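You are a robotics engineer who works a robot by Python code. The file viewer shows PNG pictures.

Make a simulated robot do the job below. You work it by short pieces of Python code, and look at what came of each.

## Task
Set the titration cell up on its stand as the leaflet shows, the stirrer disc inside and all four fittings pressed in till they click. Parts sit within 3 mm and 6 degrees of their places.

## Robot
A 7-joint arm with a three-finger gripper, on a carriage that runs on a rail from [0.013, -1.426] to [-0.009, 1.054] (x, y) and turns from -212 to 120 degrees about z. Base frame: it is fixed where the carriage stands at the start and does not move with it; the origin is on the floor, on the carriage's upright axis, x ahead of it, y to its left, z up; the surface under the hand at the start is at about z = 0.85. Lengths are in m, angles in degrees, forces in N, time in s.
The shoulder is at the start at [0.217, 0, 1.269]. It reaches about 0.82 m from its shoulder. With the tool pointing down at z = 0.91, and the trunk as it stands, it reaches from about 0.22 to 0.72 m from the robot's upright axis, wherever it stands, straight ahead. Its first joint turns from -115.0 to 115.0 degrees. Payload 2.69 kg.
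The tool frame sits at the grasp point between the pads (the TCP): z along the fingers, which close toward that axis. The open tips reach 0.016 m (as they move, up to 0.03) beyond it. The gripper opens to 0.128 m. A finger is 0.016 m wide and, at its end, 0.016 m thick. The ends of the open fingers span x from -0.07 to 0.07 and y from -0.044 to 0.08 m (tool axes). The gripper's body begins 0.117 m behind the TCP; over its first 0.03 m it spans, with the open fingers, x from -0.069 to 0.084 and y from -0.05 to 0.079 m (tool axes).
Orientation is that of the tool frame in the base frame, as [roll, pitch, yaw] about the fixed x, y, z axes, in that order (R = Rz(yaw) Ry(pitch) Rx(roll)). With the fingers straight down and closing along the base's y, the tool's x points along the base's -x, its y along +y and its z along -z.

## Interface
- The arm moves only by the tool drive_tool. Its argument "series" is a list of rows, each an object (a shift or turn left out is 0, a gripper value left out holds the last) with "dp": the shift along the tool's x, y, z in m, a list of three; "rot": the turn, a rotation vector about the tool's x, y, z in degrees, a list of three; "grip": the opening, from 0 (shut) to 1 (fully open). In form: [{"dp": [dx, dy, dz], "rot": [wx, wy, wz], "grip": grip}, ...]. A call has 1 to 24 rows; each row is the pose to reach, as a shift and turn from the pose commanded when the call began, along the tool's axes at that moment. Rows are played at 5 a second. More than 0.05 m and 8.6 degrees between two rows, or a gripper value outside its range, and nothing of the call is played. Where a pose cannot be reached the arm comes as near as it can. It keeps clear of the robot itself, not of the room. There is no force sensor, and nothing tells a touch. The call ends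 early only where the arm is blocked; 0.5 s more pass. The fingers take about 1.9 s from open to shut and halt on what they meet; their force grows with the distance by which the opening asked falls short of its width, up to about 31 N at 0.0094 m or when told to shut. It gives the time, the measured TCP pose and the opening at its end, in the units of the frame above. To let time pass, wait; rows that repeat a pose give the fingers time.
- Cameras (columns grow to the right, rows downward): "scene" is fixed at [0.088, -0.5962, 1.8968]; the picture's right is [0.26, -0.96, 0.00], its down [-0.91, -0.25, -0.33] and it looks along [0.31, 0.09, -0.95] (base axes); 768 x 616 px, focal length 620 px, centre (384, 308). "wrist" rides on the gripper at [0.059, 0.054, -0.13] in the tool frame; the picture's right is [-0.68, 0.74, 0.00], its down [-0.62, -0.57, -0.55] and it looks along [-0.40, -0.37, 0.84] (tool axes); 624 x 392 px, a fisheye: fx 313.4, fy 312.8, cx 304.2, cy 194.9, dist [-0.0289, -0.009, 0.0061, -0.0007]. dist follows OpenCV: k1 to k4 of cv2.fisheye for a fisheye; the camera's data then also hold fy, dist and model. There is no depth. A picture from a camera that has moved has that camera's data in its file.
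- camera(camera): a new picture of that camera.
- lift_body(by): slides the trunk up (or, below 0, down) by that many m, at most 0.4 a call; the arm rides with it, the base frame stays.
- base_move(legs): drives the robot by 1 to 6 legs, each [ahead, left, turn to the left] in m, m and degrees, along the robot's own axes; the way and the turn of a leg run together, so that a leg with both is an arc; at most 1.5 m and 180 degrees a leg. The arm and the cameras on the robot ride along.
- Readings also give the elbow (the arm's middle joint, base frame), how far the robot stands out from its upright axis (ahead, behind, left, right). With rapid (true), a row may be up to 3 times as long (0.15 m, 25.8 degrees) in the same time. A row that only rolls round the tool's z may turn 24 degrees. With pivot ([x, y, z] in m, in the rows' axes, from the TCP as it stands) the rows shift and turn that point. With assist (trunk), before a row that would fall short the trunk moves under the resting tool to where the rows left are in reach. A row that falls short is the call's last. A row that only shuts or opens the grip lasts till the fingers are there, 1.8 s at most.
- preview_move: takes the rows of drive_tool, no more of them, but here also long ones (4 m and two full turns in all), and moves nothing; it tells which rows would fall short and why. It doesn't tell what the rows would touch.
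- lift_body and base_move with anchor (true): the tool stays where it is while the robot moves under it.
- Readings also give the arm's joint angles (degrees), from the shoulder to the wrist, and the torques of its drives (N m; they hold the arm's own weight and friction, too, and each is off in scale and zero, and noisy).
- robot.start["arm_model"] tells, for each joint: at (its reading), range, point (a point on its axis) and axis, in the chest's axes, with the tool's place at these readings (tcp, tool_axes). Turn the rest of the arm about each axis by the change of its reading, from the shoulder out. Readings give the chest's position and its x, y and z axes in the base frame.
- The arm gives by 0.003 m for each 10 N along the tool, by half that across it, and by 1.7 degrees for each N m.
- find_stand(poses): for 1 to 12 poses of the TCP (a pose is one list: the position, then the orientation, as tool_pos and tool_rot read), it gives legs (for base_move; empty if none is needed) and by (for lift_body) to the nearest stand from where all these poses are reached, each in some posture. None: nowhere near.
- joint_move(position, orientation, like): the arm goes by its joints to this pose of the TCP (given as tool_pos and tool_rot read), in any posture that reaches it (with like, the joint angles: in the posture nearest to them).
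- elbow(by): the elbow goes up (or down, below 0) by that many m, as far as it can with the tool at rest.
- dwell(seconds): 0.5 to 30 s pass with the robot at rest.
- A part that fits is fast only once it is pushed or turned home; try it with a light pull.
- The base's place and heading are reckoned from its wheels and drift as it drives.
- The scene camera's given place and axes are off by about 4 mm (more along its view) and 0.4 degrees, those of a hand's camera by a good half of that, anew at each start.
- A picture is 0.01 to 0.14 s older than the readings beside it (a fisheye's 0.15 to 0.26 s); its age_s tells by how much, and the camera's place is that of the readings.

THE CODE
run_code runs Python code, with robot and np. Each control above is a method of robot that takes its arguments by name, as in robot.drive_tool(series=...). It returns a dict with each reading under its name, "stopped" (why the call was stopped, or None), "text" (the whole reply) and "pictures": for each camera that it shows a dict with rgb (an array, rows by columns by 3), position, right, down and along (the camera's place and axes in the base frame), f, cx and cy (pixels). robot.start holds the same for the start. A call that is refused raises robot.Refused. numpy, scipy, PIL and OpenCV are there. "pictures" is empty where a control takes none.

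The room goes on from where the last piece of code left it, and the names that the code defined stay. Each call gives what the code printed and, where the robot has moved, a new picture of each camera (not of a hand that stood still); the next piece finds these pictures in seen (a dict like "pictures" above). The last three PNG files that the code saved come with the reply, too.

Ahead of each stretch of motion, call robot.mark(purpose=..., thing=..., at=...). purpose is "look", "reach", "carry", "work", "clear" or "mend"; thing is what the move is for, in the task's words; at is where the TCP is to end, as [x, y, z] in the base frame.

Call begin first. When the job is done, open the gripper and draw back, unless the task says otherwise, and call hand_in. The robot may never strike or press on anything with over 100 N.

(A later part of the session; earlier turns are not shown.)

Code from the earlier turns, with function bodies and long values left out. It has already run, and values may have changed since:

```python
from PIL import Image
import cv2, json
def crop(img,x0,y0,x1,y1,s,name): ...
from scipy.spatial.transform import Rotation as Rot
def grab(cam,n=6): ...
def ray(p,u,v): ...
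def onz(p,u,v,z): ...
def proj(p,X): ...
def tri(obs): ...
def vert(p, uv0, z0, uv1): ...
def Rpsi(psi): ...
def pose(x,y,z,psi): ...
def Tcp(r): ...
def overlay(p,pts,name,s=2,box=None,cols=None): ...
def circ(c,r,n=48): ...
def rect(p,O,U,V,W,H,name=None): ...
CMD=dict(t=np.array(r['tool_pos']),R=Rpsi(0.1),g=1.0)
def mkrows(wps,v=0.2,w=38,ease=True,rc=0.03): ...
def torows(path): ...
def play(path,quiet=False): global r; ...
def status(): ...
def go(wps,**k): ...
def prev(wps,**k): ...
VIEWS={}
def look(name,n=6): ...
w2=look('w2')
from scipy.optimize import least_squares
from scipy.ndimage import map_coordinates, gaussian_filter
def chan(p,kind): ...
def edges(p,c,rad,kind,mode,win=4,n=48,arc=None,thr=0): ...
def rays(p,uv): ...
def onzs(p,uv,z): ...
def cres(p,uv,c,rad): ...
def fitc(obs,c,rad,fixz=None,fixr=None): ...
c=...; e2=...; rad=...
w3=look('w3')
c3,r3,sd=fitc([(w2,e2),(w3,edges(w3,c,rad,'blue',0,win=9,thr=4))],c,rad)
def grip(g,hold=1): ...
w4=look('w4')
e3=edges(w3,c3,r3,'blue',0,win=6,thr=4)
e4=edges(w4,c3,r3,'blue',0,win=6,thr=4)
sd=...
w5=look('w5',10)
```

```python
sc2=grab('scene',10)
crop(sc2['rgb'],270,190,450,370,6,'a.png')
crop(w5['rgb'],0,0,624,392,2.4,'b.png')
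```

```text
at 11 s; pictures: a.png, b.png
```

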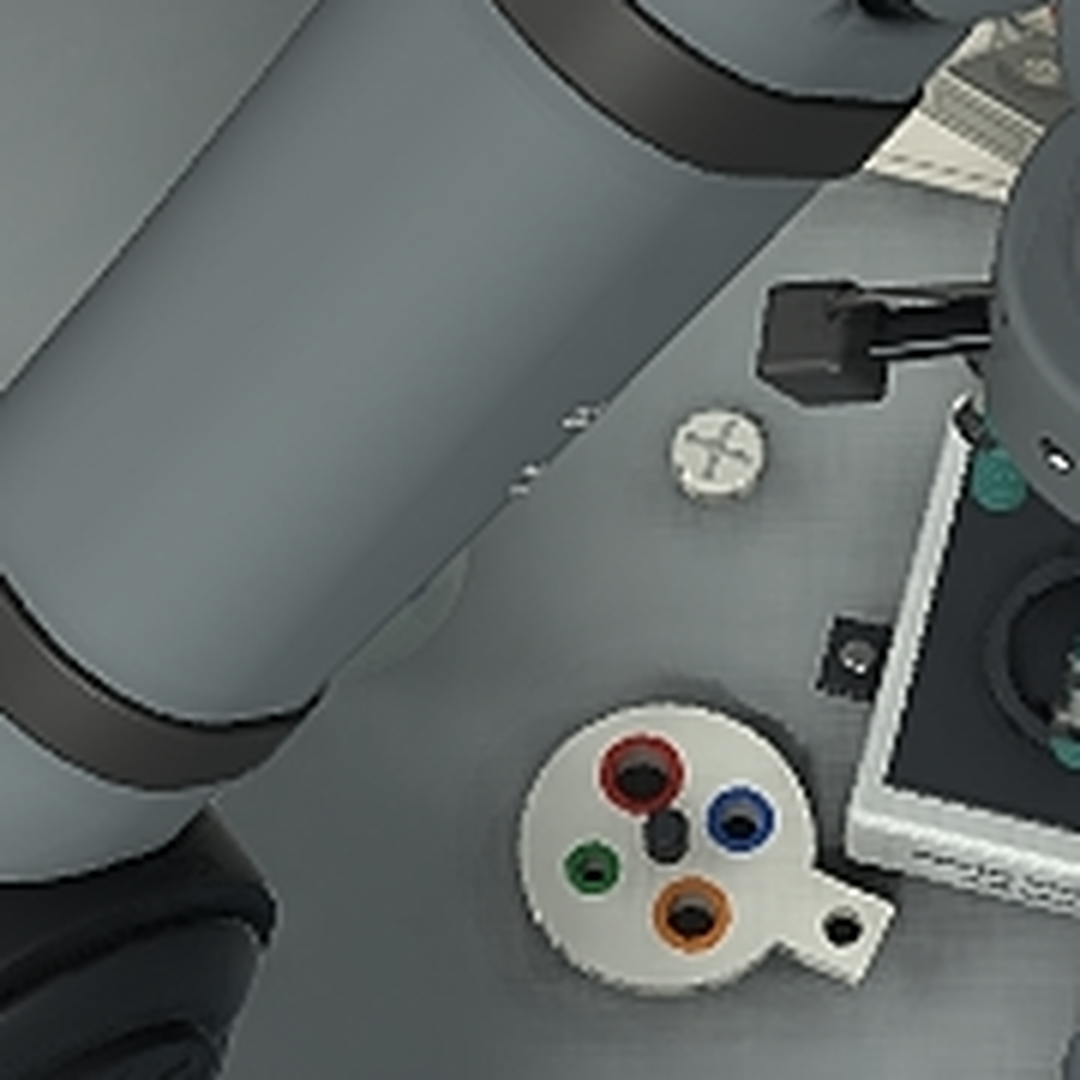

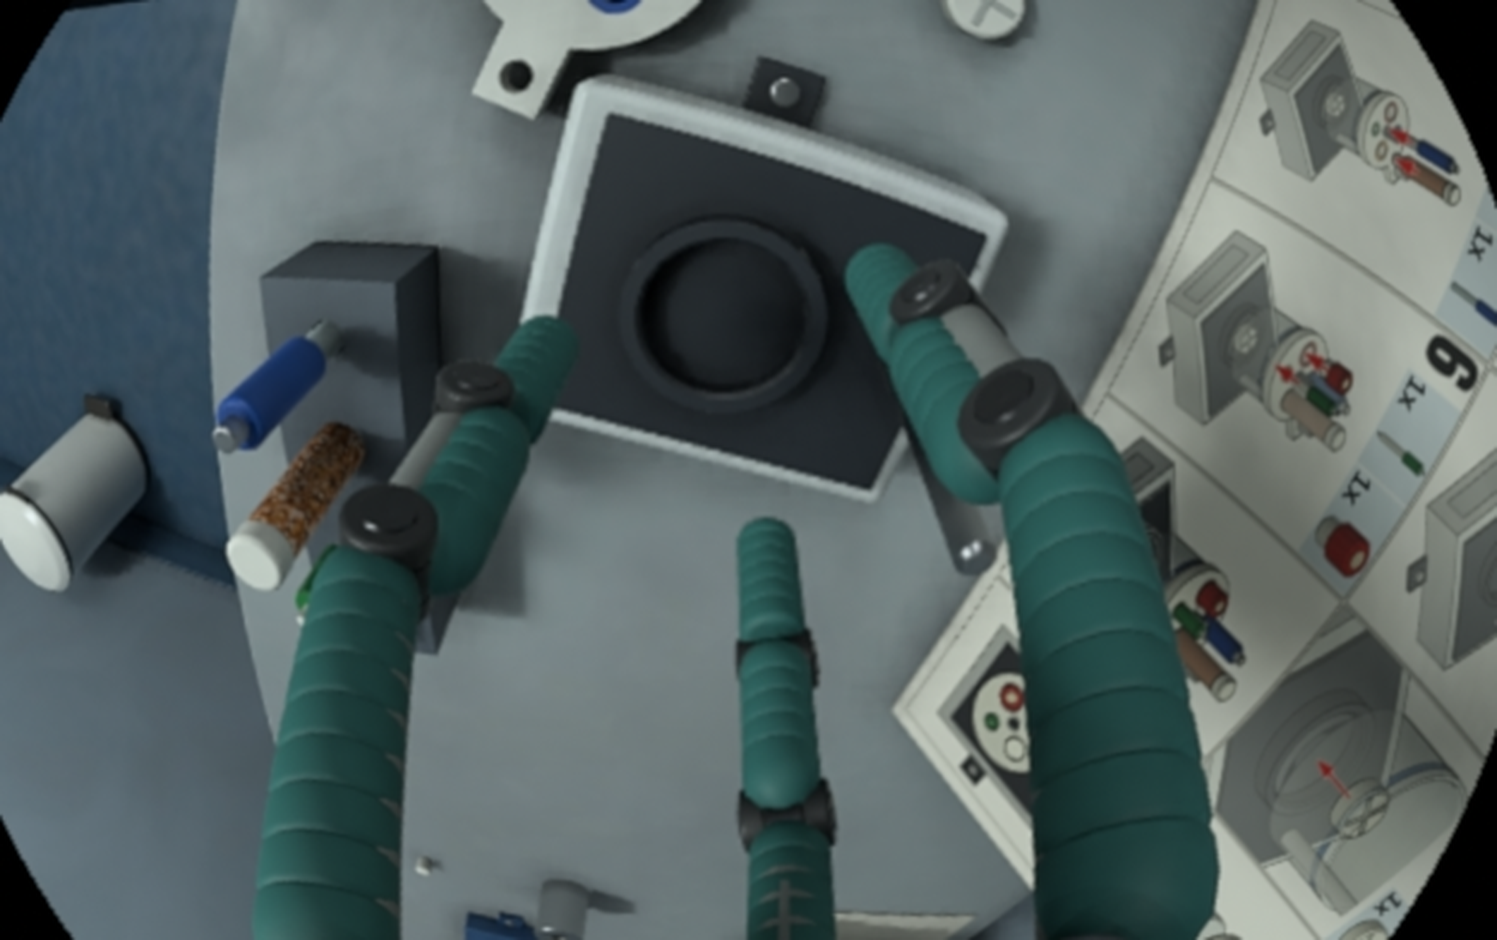

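```python
def toolview(p):
    t,R=p['meas']; q=dict(p); Ri=R.inv()
    q['position']=Ri.apply(p['position']-t)
    for k in('right','down','along'): q[k]=Ri.apply(p[k])
    return q
for n in('w1','w2','w3','w4','w5'):
    q=toolview(VIEWS[n]); print(n,q['position'],q['right'],q['down'],q['along'])
def fingerplane(p,a,r0=0.0,r1=0.1,z0=-0.07,z1=0.05,s=4000):
    q=toolview(p); e=np.array([np.cos(np.radians(a)),np.sin(np.radians(a)),0])
    W=int((r1-r0)*s);H=int((z1-z0)*s)
    im=rect(q,e*r0+[0,0,z0],e*(r1-r0),[0,0,z1-z0],W,H); im=np.clip(im*1.5,0,255).astype(np.uint8)
    for rr in np.arange(r0,r1,0.01): cv2.line(im,(int((rr-r0)*s),0),(int((rr-r0)*s),H),(255,255,0) if abs(rr*100%5)<.01 else (160,160,160),1)
    for zz in np.arange(z0,z1,0.01): cv2.line(im,(0,int((zz-z0)*s)),(W,int((zz-z0)*s)),(255,0,0) if abs(zz)<1e-6 else (160,160,160),1)
    return im
rows=[np.hstack([fingerplane(VIEWS[n],a) for n in('w1','w3','w4','w5')]) for a in(90,330)]
Image.fromarray(np.vstack(rows)).save('a.png')
```

```text
w1 [ 0.0582  0.0539 -0.1302] [-0.675   0.7378 -0.0013] [-0.6176 -0.5659 -0.5462] [-0.4038 -0.3678  0.8375]
w2 [ 0.0583  0.0537 -0.131 ] [-0.6752  0.7375  0.0009] [-0.6182 -0.5652 -0.5463] [-0.4024 -0.3694  0.8376]
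w3 [ 0.0595  0.0531 -0.1299] [-0.6762  0.7367 -0.0005] [-0.6159 -0.5657 -0.5485] [-0.4044 -0.3706  0.8361]
w4 [ 0.0594  0.0531 -0.1299] [-0.6763  0.7366 -0.0006] [-0.6157 -0.5657 -0.5487] [-0.4045 -0.3707  0.836 ]
w5 [ 0.057   0.0534 -0.1307] [-0.6766  0.7363 -0.0009] [-0.615  -0.5659 -0.5491] [-0.4048 -0.371   0.8358]
at 11 s; pictures: a.png
```

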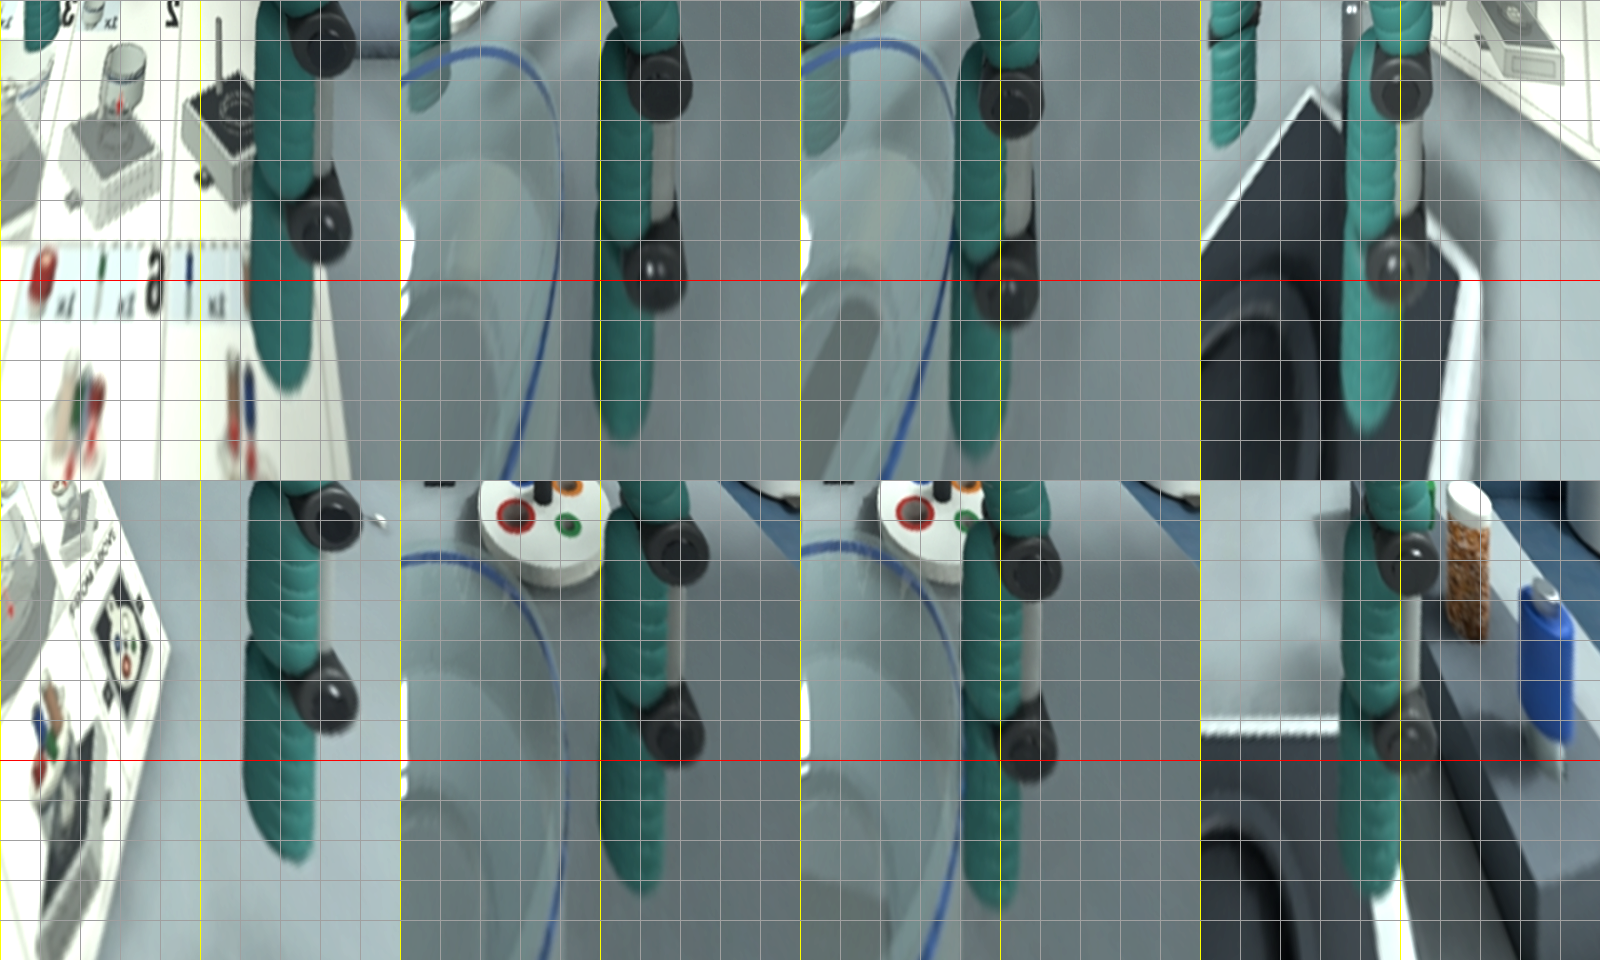

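```python
def torows(path):
    Ri=CMD['R'].inv(); out=[]; g0=CMD['g']
    for p,R_,g in path:
        d=dict(dp=[float(a) for a in Ri.apply(p-CMD['t'])],rot=[float(a) for a in (Ri*R_).as_rotvec(degrees=True)])
        if abs(g-g0)>1e-6: d['grip']=float(np.clip(g,0,1)); g0=g
        out.append(d)
    return out
def mkrows(wps,v=0.2,w=38,ease=True,rc=0.03):
    """wps: (pos, psi or R, grip); a grip value is sent once, as that leg begins"""
    P=[CMD['t']];Rs=[CMD['R']];G=[CMD['g']];T=[0]
    for wp in wps:
        p,ps,g=wp[:3]; vv=wp[3] if len(wp)>3 else v
        P.append(np.array(p,float)); Rs.append(Rs[-1] if ps is None else (ps if isinstance(ps,Rot) else Rpsi(ps))); G.append(G[-1] if g is None else g)
        T.append(T[-1]+max(np.linalg.norm(P[-1]-P[-2])/vv,np.degrees((Rs[-2].inv()*Rs[-1]).magnitude())/w,1e-3))
    T=np.array(T);P=np.array(P)
    def at(s):
        s=np.clip(s,0,T[-1]); i=min(np.searchsorted(T,s,side='right'),len(T)-1); f=(s-T[i-1])/(T[i]-T[i-1])
        return P[i-1]+f*(P[i]-P[i-1]),Rs[i-1]*Rot.from_rotvec(f*(Rs[i-1].inv()*Rs[i]).as_rotvec()),G[i]
    ta=min(0.4,T[-1]) if ease else 0
    n=max(1,int(np.ceil((T[-1]+ta)/0.2-1e-6))); D=n*0.2
    def prof(t):
        if ta==0: return t/D*T[-1]
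        a=min(ta,D/2); vv=T[-1]/(D-a)
        if t<a: return vv*t*t/(2*a)
        if t>D-a: return T[-1]-vv*(D-t)**2/(2*a)
        return vv*(t-a/2)
    out=[]
    for k in range(1,n+1):
        s=prof(k*0.2); p,R_,g=at(s)
        h=min(rc/v,s,T[-1]-s)
        if h>1e-9 and len(P)>2: p=np.mean([at(s+d)[0] for d in np.linspace(-h,h,9)],0)
        out.append((p,R_,g))
    return out
robot.mark(purpose="mend",thing="titration vessel",at=[0.439,-0.39,0.905])
go([([0.452,-0.53,0.985],None,None),([0.439,-0.391,0.978],None,0.85)],v=0.18)
w6=look('w6',8)
crop(w6['rgb'],100,0,524,392,3,'a.png')
```

```text
t 12.9 cmd [ 0.439 -0.391  0.978] meas-cmd mm [-1.8  0.6 -2. ] rot err [-0.   0.  -0.1] open 0.1087 q [-41.9, 56.0, 39.3, 135.2, -2.5, 6.3, 15.4] tq [0.1, -0.74, -11.12, -0.81, 0.06, 0.1, -0.09] chest [0.0043, -0.4304, 1.2849]
at 13 s; pictures: scene, wrist, a.png
```

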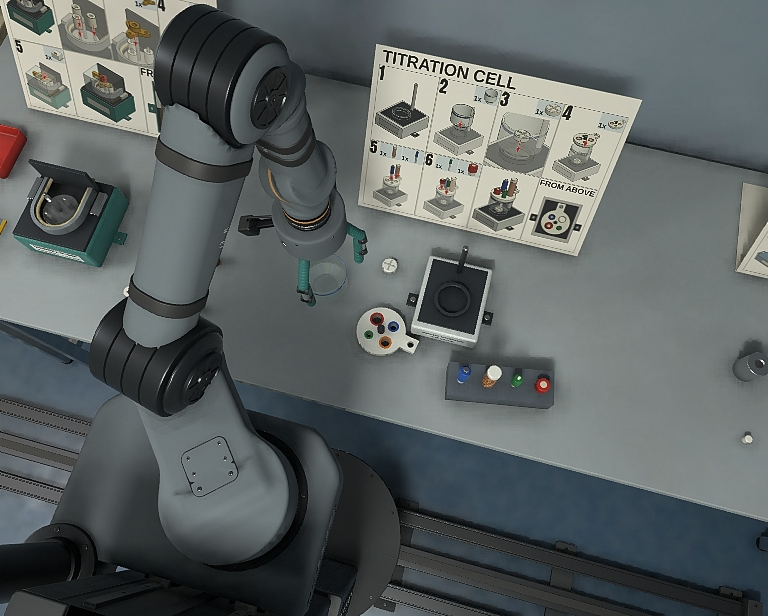

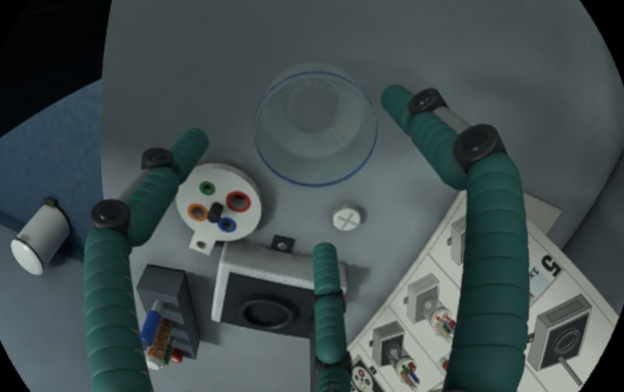

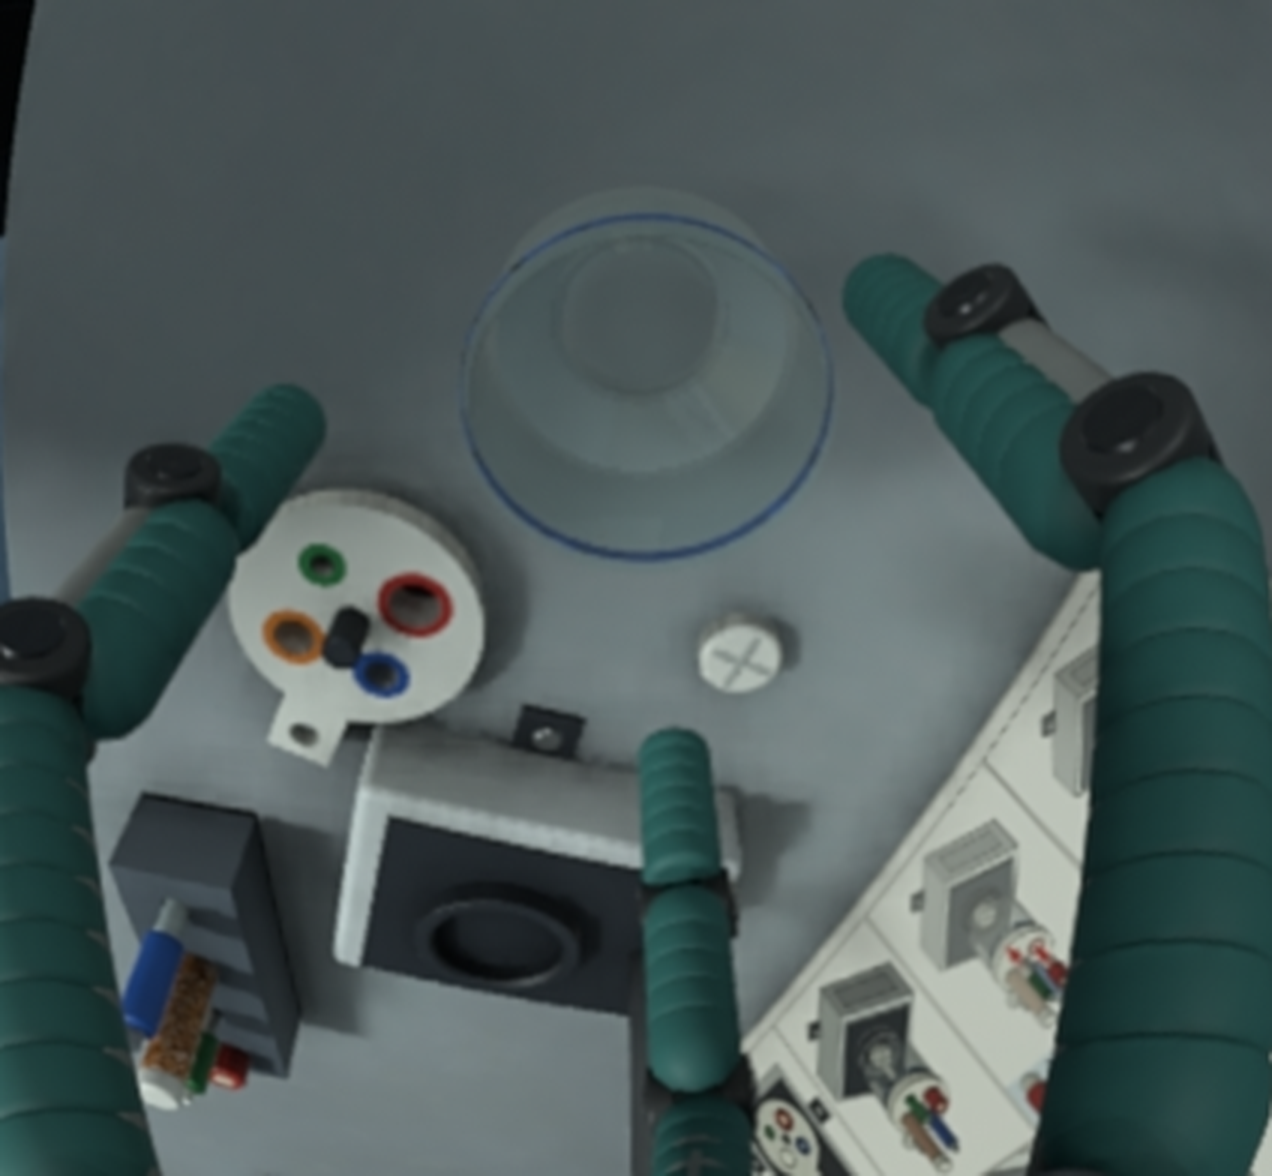

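```python
M_pos=np.mean([toolview(VIEWS[n])['position'] for n in VIEWS],0); print(M_pos)
A=np.mean([[toolview(VIEWS[n])[k] for k in('right','down','along')] for n in VIEWS],0); M_R0=Rot.from_matrix(A.T); print(A)
M_pos0=np.array([0.0587,0.0537,-0.1304])
def basepose(p):
    tc,Rc=p['cmd']; tm,Rm=p['meas']
    Rk=Rot.from_matrix(np.array([p['right'],p['down'],p['along']]).T)*M_R0.inv(); tk=p['position']-Rk.apply(M_pos0)
    return (tc+tm+tk)/3, Rot.concatenate([Rc,Rm,Rk]).mean()
for n,p in VIEWS.items():
    tc,Rc=p['cmd']; tm,Rm=p['meas']
    Rk=Rot.from_matrix(np.array([p['right'],p['down'],p['along']]).T)*M_R0.inv(); tk=p['position']-Rk.apply(M_pos0)
    print(n,(tm-tc)*1000,(tk-tc)*1000,(Rm*Rc.inv()).as_rotvec(degrees=True),(Rk*Rc.inv()).as_rotvec(degrees=True))
c6=np.array([.443,-.39,.9135])
for it in range(2):
    e6=edges(w6,c6,.0405,'blue',0,win=9 if it==0 else 4,thr=4); c6,_,sd=fitc([(w6,e6)],c6,.0405,fixr=.0405); print(c6,sd)
print(fitc([(w2,e2)],c,.0405,fixr=.0405),fitc([(w3,e3)],c,.0405,fixr=.0405))
crop(w6['rgb'],165,150,295,345,6,'a.png')
crop(w5['rgb'],80,0,430,260,4,'b.png')
```

```text
[ 0.0584  0.0536 -0.1304]
[[-0.6759  0.737  -0.0003]
 [-0.6164 -0.5655 -0.5481]
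 [-0.4041 -0.3703  0.8364]]
w1 [0. 0. 0.] [ 0.4639  0.5414 -0.3801] [-0.0998 -0.1002 -0.0001] [ 0.0294 -0.046   0.0701]
w2 [ 1.   1.4 -1. ] [ 1.2048  1.4488 -0.5665] [-0.15   -0.2598 -0.    ] [-0.0514 -0.1548  0.0506]
w3 [ 0.6  0.1 -1.5] [-0.4198 -0.1005 -1.9714] [-0.0366  0.1366  0.0001] [-0.0587  0.1183 -0.0274]
w4 [ 0.4  0.2 -1.2] [-0.5046 -0.0228 -1.6557] [-0.0366  0.1366  0.0001] [-0.0679  0.1097 -0.0307]
w5 [-0.3  0.4 -0.2] [ 1.0425 -0.8628  0.1894] [ 0.15    0.2598 -0.    ] [ 0.095   0.2053 -0.0571]
w6 [-1.8  0.6 -2. ] [-0.6831  0.3062 -1.5336] [-0.   0.  -0.1] [-0.1294  0.0129 -0.1051]
[ 0.444  -0.3853  0.9165] 0.15556786570731326
[ 0.444  -0.3852  0.9167] 0.1312804614780181
(array([ 0.4387, -0.3814,  0.9159]), 0.0405, np.float64(0.1396249196641327)) (array([ 0.4381, -0.3821,  0.9144]), 0.0405, np.float64(0.2057278970233653))
at 13 s; pictures: a.png, b.png
```

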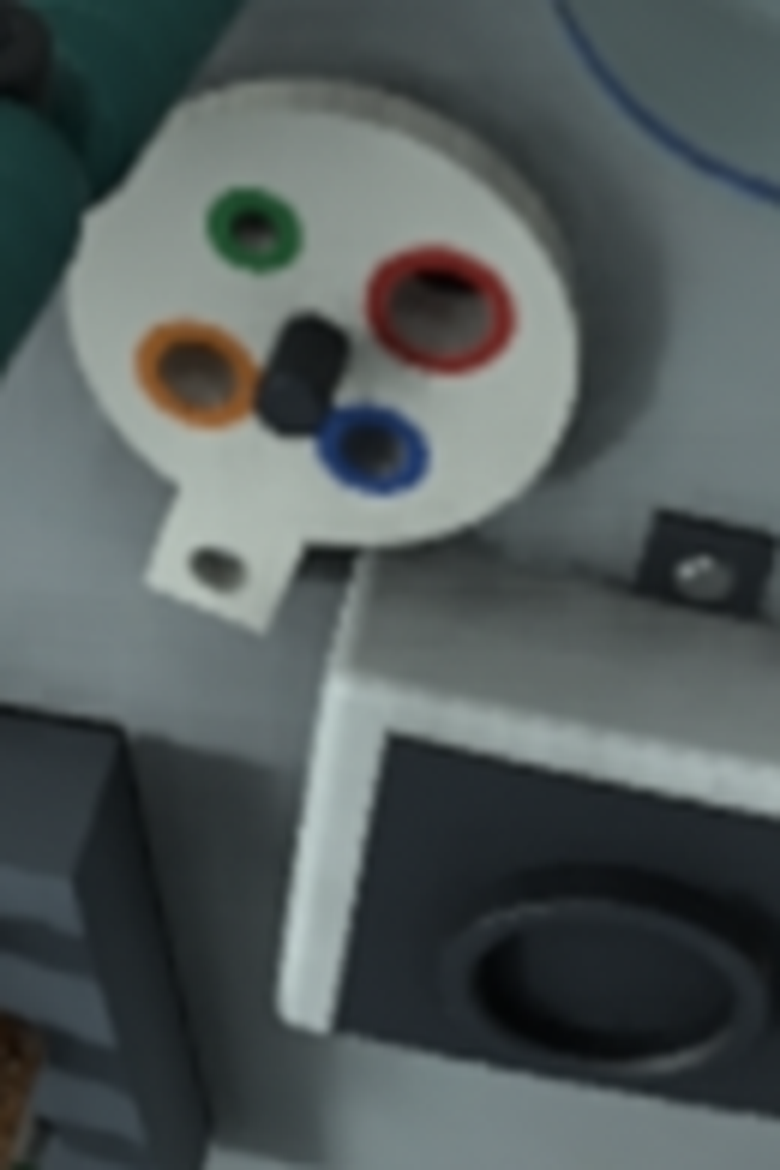

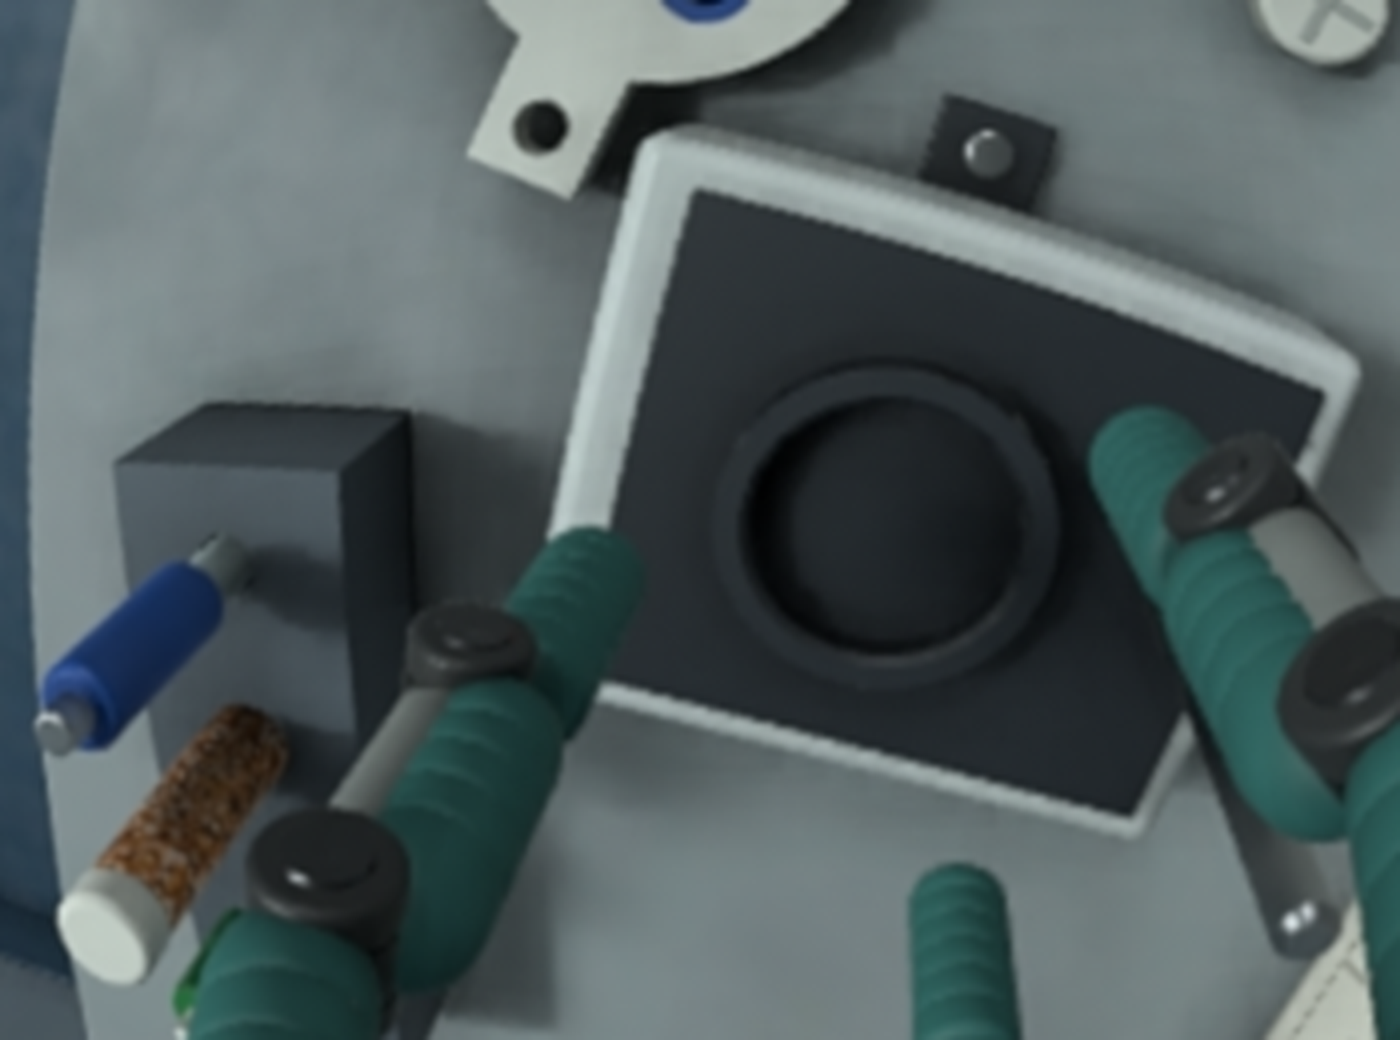

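```python
go([([0.4445,-0.3838,0.95],None,0.76),([0.4445,-0.3838,0.912],None,None)],v=0.12)
w7=look('w7',4)
grip(0.5,2)
w8=look('w8',6)
for p in (w7,w8):
    cc=c6
    for it in range(2):
        e=edges(p,cc,.0405,'blue',0,win=7,thr=4); cc,rr,sd=fitc([(p,e)],cc,.0405,fixr=.0405)
    t,R=basepose(p); print(cc,sd,R.inv().apply(cc-t))
crop(w8['rgb'],100,0,524,392,3,'a.png')
```

```text
t 14.3 cmd [ 0.4445 -0.3838  0.912 ] meas-cmd mm [-0.6 -1.2 -1.1] rot err [0.05 0.09 0.  ] open 0.0975 q [-43.3, 56.4, 53.9, 129.4, 1.8, -3.8, 17.2] tq [-1.45, 0.4, -11.97, 0.26, -0.11, -0.05, 0.03] chest [0.0043, -0.4304, 1.2849]
t 19.6 cmd [ 0.4445 -0.3838  0.912 ] meas-cmd mm [-0.7 -1.2 -0.9] rot err [0.05 0.09 0.  ] open 0.0803 q [-43.3, 56.4, 53.9, 129.5, 1.7, -3.8, 17.3] tq [-1.2, 0.32, -11.91, -0.58, 0.0, 0.15, 0.01] chest [0.0043, -0.4304, 1.2849]
[ 0.4445 -0.3896  0.915 ] 0.16836893409463125 [-0.0028 -0.0044 -0.0038]
[ 0.4443 -0.3896  0.9165] 0.28716170858337053 [-0.0027 -0.0045 -0.0052]
at 22 s; pictures: scene, wrist, a.png
```

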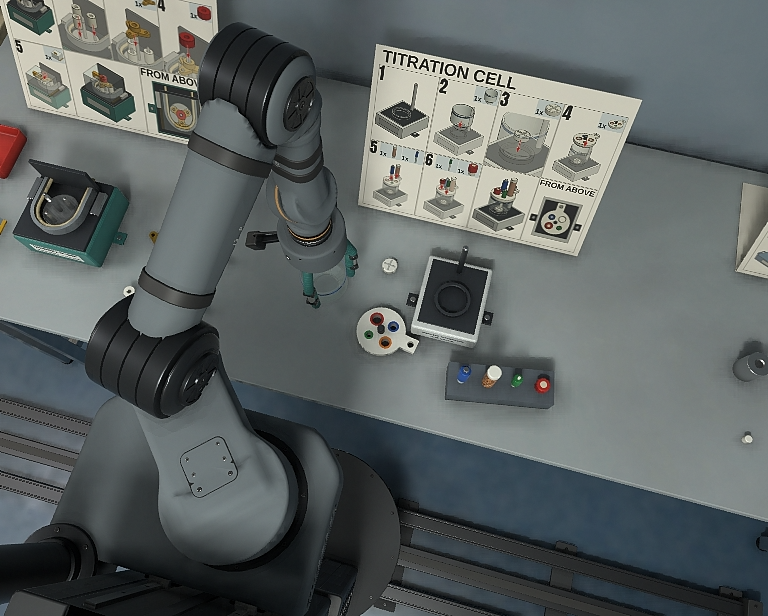

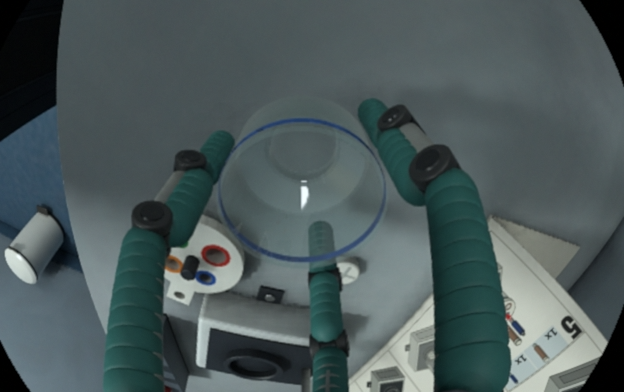

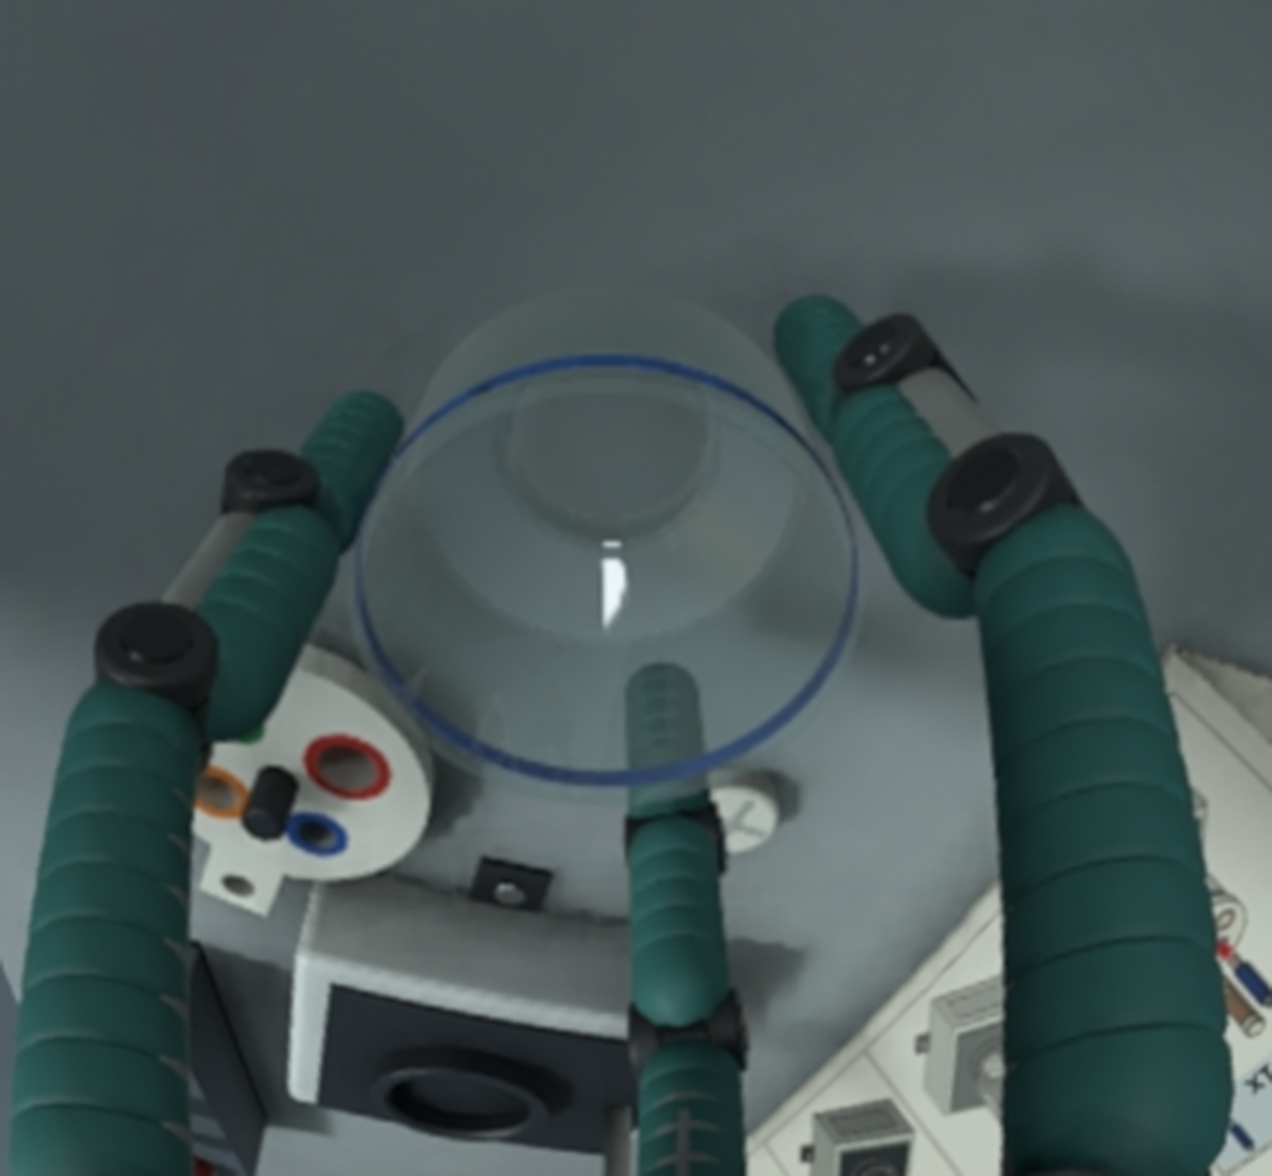

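```python
for i in range(4):
    q=robot.camera(camera='wrist'); p=q['pictures']['wrist']; cc=np.array([.4443,-.3896,.9165])
    e=edges(p,cc,.0405,'blue',0,win=7,thr=4); cc,rr,sd=fitc([(p,e)],cc,.0405,fixr=.0405); print(q.get('clock'),p['position'],cc,sd)
crop(w7['rgb'],150,60,480,320,4,'a.png')
crop(grab('wrist',4)['rgb'],150,60,480,320,4,'b.png')
crop(w3['rgb'],150,60,480,320,4,'c.png')
```

```text
None [ 0.4207 -0.3084  1.0412] [ 0.4443 -0.3896  0.9164] 0.2930865224078213
None [ 0.4207 -0.3084  1.0412] [ 0.4443 -0.3896  0.9164] 0.2612452386595642
None [ 0.4207 -0.3084  1.0412] [ 0.4443 -0.3896  0.9165] 0.2569911724029718
None [ 0.4207 -0.3084  1.0412] [ 0.4443 -0.3896  0.9164] 0.33306228841181645
at 28 s; pictures: a.png, b.png, c.png
```

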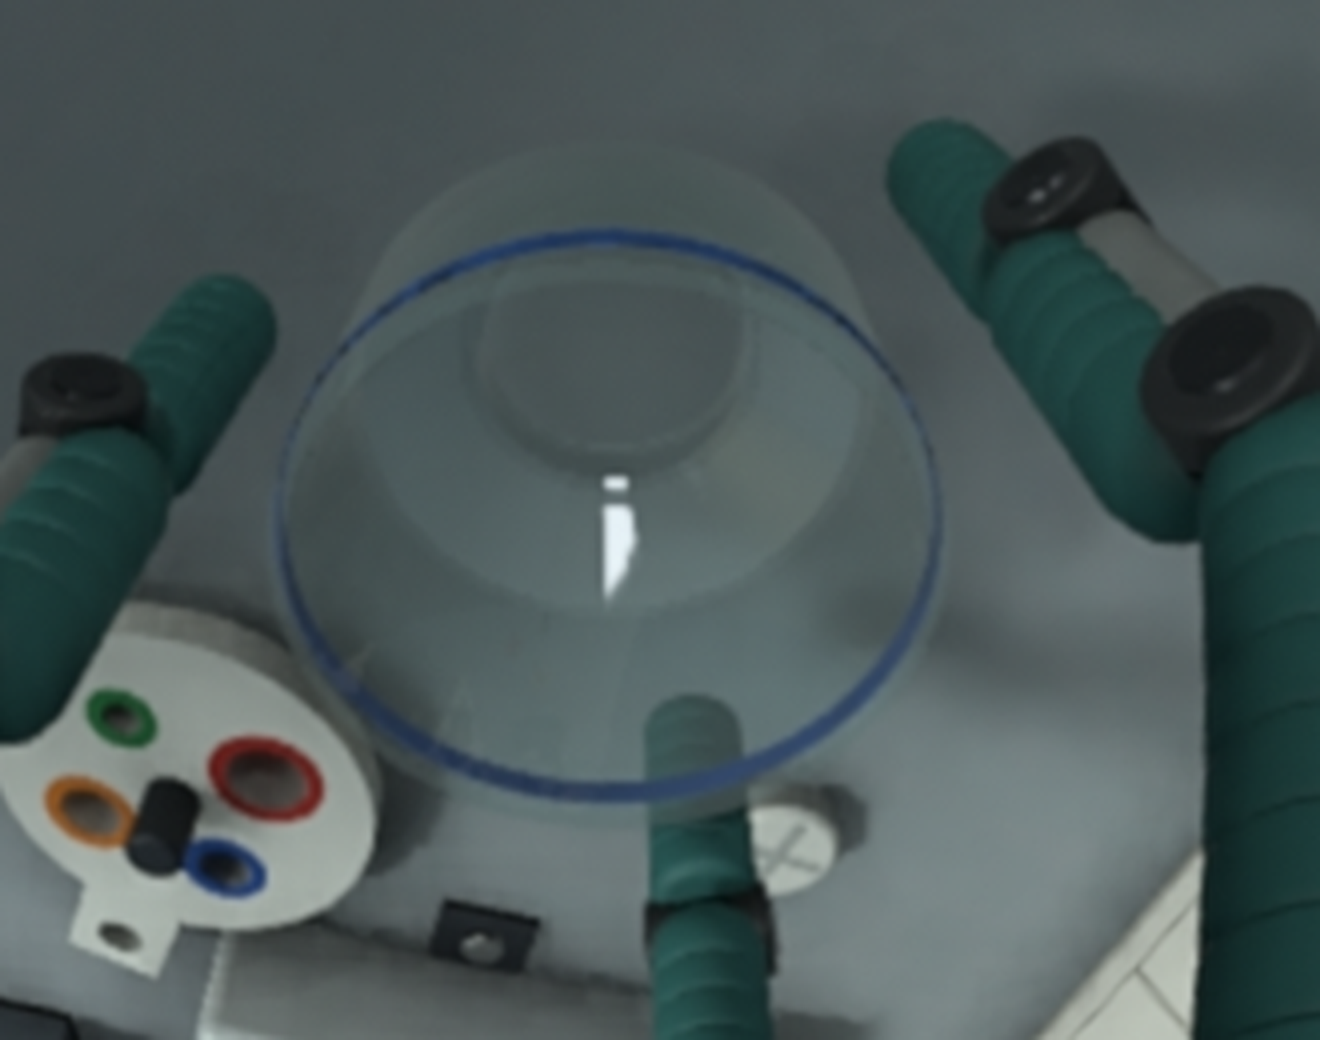

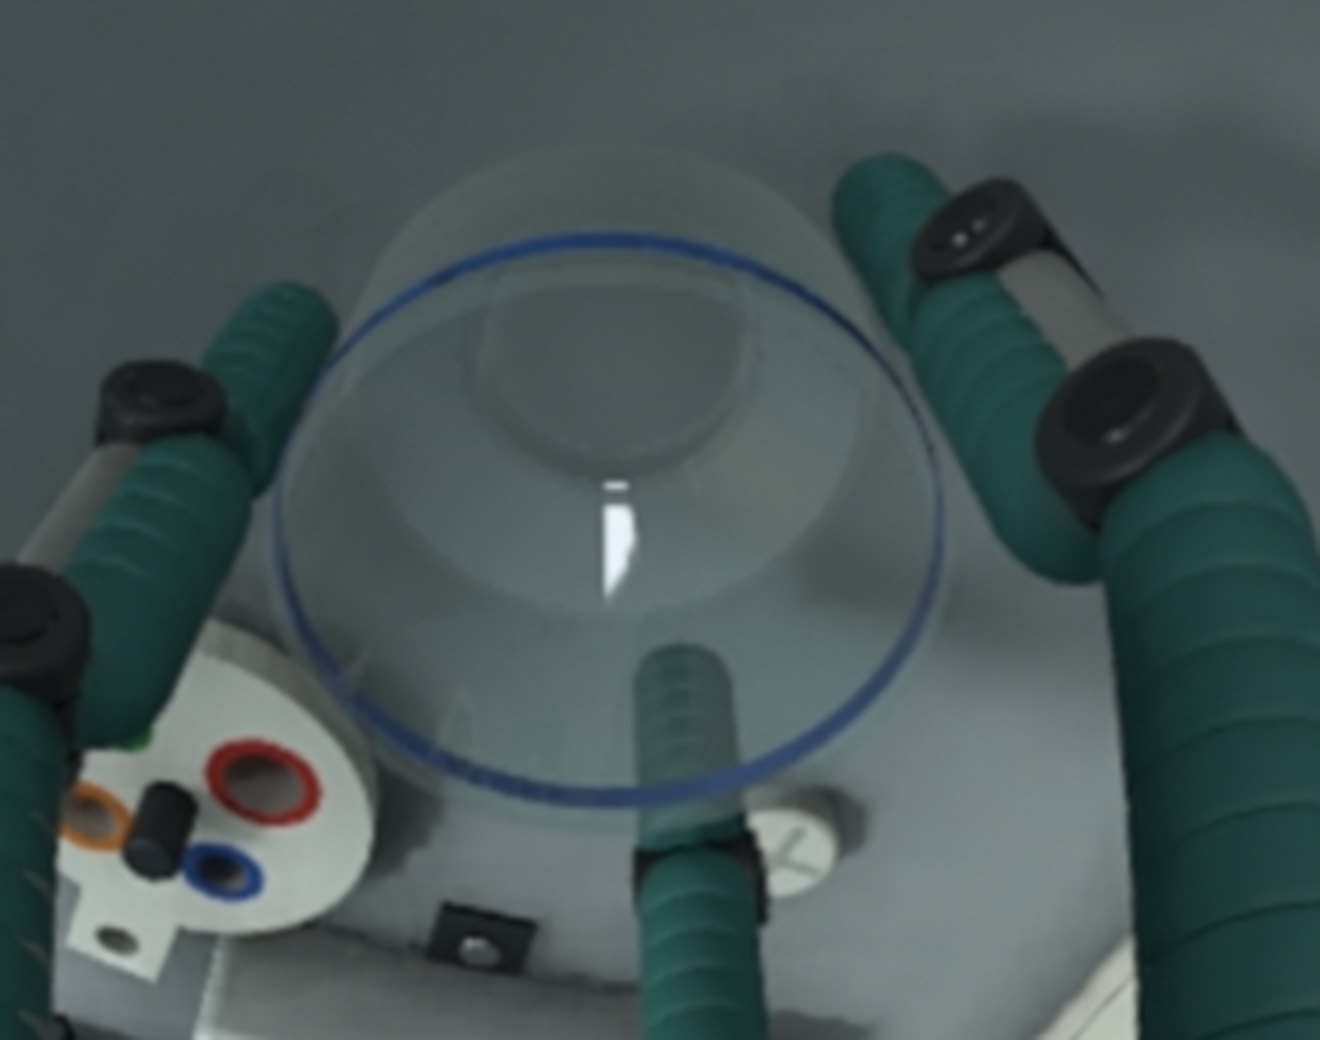

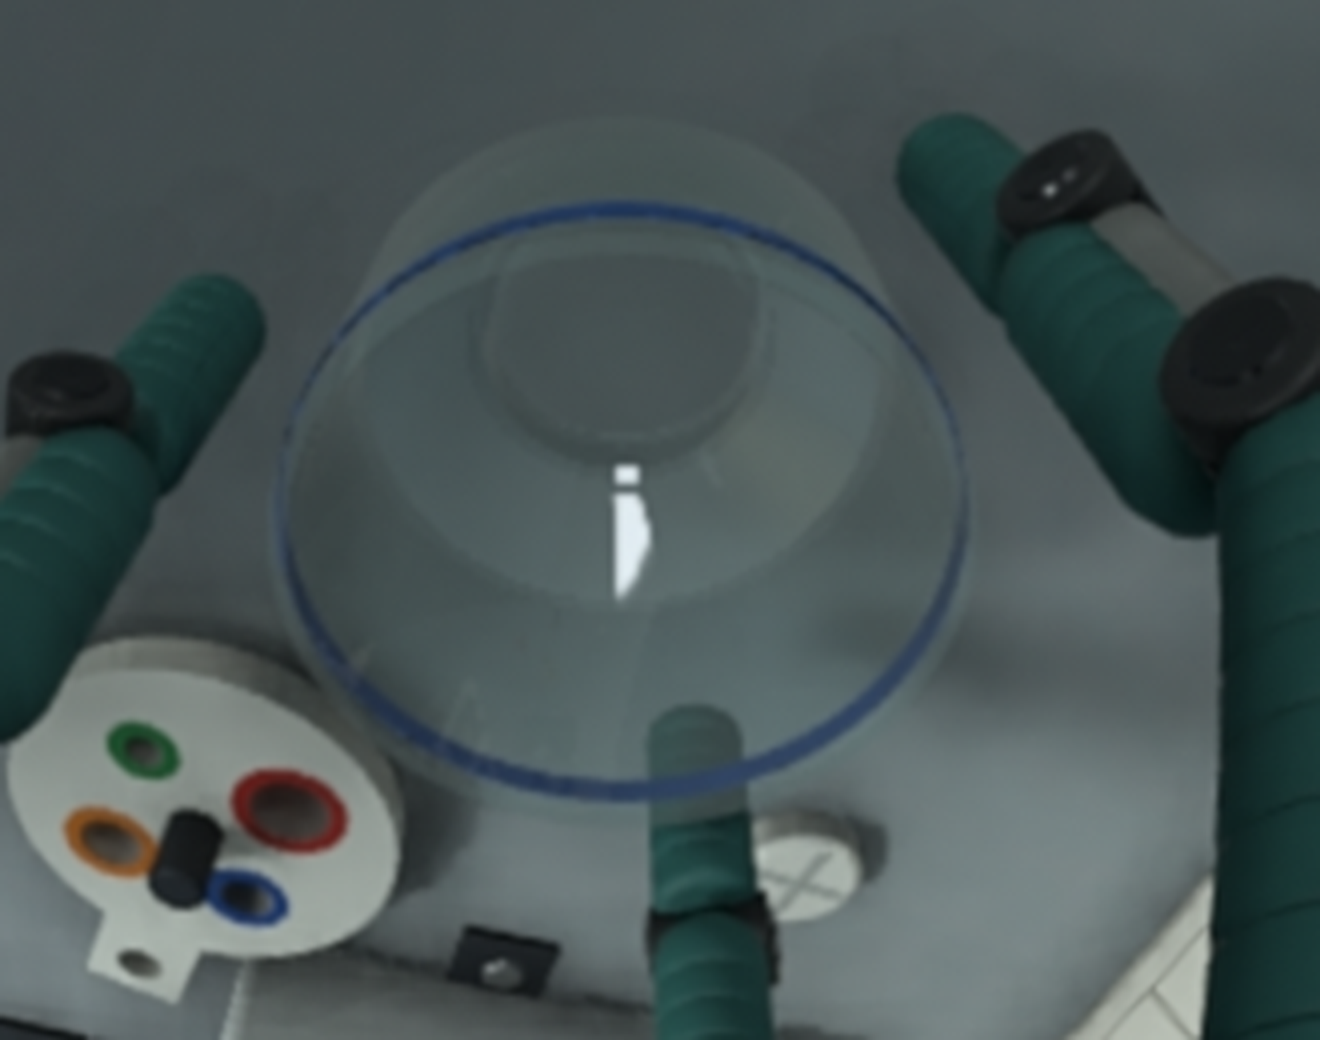

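```python
MOUNT=dict(t=M_pos0.copy(),R=M_R0)
def camtool(p,M=None):
    M=M or MOUNT; q=dict(p); A=M['R'].as_matrix(); q.update(position=M['t'],right=A[:,0],down=A[:,1],along=A[:,2]); return q
def fing_outline(q,a,rho,zt,rad=0.008,L=0.022):
    c=np.array([rho*np.cos(np.radians(a)),rho*np.sin(np.radians(a)),zt-rad]); o=q['position']
    d=c-o; d/=np.linalg.norm(d); s=np.cross(d,[0,0,1]); s/=np.linalg.norm(s); u=np.cross(s,d); u*=np.sign(u[2])
    pts=[];nr=[]
    for th in np.radians(np.arange(0,181,12)):
        n=np.cos(th)*s+np.sin(th)*u; pts.append(c+rad*n); nr.append(n)
    for z in np.arange(0.002,L,0.002):
        for sg in(1,-1): pts.append(c+sg*rad*s-[0,0,z]); nr.append(sg*s)
    pts=np.array(pts);nr=np.array(nr); uv=proj(q,pts); n2=proj(q,pts+nr*1e-4)-uv
    return uv,n2/np.linalg.norm(n2,axis=1)[:,None]
def fing_edges(p,q,a,rho,zt,win=5):
    im=p['rgb'].astype(float); uv,nn=fing_outline(q,a,rho,zt); out=[]
    for x,n in zip(uv,nn):
        s=np.arange(-win-2,win+2.01,.1); xy=x+s[:,None]*n
        v=np.stack([map_coordinates(im[...,k],[xy[:,1],xy[:,0]],order=1) for k in range(3)],1)
        Rr=gaussian_filter(v[:,0],5); g=np.gradient(Rr,.1); i=20+np.argmax(g[20:-20])
        ins=v[i-20];outs=v[i+20]
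        if g[i]>6 and 20<i<len(s)-21 and ins[1]>ins[0]*1.35 and outs[0]>55 and abs(outs[1]-outs[0])<25: out.append(x+s[i]*n)
    return np.array(out).reshape(-1,2)
def ztip0(op): return np.interp(op,[0,0.03,0.074,0.1,0.114,0.128],[.029,.030,.028,.024,.021,.016])
def capres(q,uv,a,rho,zt,rad):
    d=rays(q,uv); o=q['position']; c=np.array([rho*np.cos(np.radians(a)),rho*np.sin(np.radians(a)),zt-rad])
    zs=np.linspace(0,0.05,201); P=c-o-zs[:,None]*np.array([0,0,1.])
    D=np.sqrt(np.maximum((P**2).sum(1)[None,:]-(d@P.T)**2,0)).min(1)
    return (D-rad)/np.linalg.norm(c-o)*313
names=['w1','w2','w3','w5','w6','w7']
st={n:[VIEWS[n]['open']/2+.008,ztip0(VIEWS[n]['open'])] for n in names}
for it in range(2):
    E={(n,a):fing_edges(VIEWS[n],camtool(VIEWS[n]),a,*st[n],win=6 if it==0 else 3) for n in names for a in(90,210,330)}
    def unp(x): return dict(t=M_pos0+x[:3]*1e-3,R=Rot.from_rotvec(x[3:6],degrees=True)*M_R0)
    def res(x):
        M=unp(x); o=[x[:3]/2.5,x[3:6]/0.25,[(x[6]-8)/0.5]]
        for i,n in enumerate(names):
            q=camtool(VIEWS[n],M); o.append([(x[7+2*i]-(VIEWS[n]['open']*500+8))/1.0])
            for a in(90,210,330):
                if len(E[n,a]): o.append(capres(q,E[n,a],a,x[7+2*i]*1e-3,x[8+2*i]*1e-3,x[6]*1e-3)/0.5)
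        o.append([(x[8]-16)/0.5]); return np.concatenate(o)
    x0=np.r_[np.zeros(6),8,np.ravel([st[n] for n in names])*1e3]
    s=least_squares(res,x0,loss='soft_l1'); MOUNT=unp(s.x); st={n:s.x[7+2*i:9+2*i]*1e-3 for i,n in enumerate(names)}
    print(s.x[:7],np.std(s.fun),{n:(VIEWS[n]['open'],np.round(st[n],4)) for n in names},[len(e) for e in E.values()])
def show2(p,uvs,name,s,box):
    x0,y0,x1,y1=box; im=np.array(Image.fromarray(p['rgb'][y0:y1,x0:x1]).resize((int((x1-x0)*s),int((y1-y0)*s)),Image.BICUBIC))
    for i,U in enumerate(uvs):
        for u,v in U: cv2.circle(im,(int(round((u-x0+.5)*s-.5)),int(round((v-y0+.5)*s-.5))),1,[(255,0,0),(255,255,0),(0,255,255),(255,0,255)][i%4],-1)
    Image.fromarray(im).save(name)
q=camtool(w6)
show2(w6,[np.vstack([E['w6',a] for a in(90,210,330)]),np.vstack([fing_outline(q,a,*st['w6'],s.x[6]*1e-3)[0] for a in(90,210,330)])],'a.png',5,(160,70,450,310))
for n in('w3','w4','w7','w8'):
    p=VIEWS[n]; e=edges(p,[.4443,-.3896,.9165] if n in('w7','w8') else [.4384,-.384,.915],.0405,'blue',0,win=7,thr=4)
    print(n,fitc([(camtool(p),e)],[0,0,-.005],.0405,fixr=.0405))
```

```text
[ 0.8935 -0.6167 -3.9591 -0.7513  0.3548 -0.2345  7.7221] 0.5085615559043114 {'w1': (0.128, array([0.0716, 0.0161])), 'w2': (0.1137, array([0.066 , 0.0201])), 'w3': (0.1004, array([0.058 , 0.0245])), 'w5': (0.0739, array([0.0445, 0.0288])), 'w6': (0.1087, array([0.0619, 0.0225])), 'w7': (0.0975, array([0.0565, 0.0253]))} [32, 33, 36, 33, 36, 36, 31, 19, 35, 0, 36, 7, 32, 36, 33, 31, 19, 35]
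[ 0.9493 -0.7057 -3.9496 -0.7832  0.339  -0.2422  7.72  ] 0.5203638654124546 {'w1': (0.128, array([0.0716, 0.0161])), 'w2': (0.1137, array([0.066 , 0.0202])), 'w3': (0.1004, array([0.058 , 0.0246])), 'w5': (0.0739, array([0.0445, 0.0289])), 'w6': (0.1087, array([0.0619, 0.0226])), 'w7': (0.0975, array([0.0565, 0.0253]))} [31, 35, 36, 33, 36, 36, 31, 19, 36, 0, 36, 6, 32, 35, 34, 31, 20, 36]
w3 (array([ 0.0006,  0.001 , -0.0106]), 0.0405, np.float64(0.35546601911298426))
w4 (array([-0.0008, -0.0011, -0.0123]), 0.0405, np.float64(0.41668234644993346))
w7 (array([-0.0015, -0.0033, -0.0064]), 0.0405, np.float64(0.3612428127258834))
w8 (array([-0.0014, -0.0033, -0.0078]), 0.0405, np.float64(0.37626555667383443))
at 28 s; pictures: a.png
```

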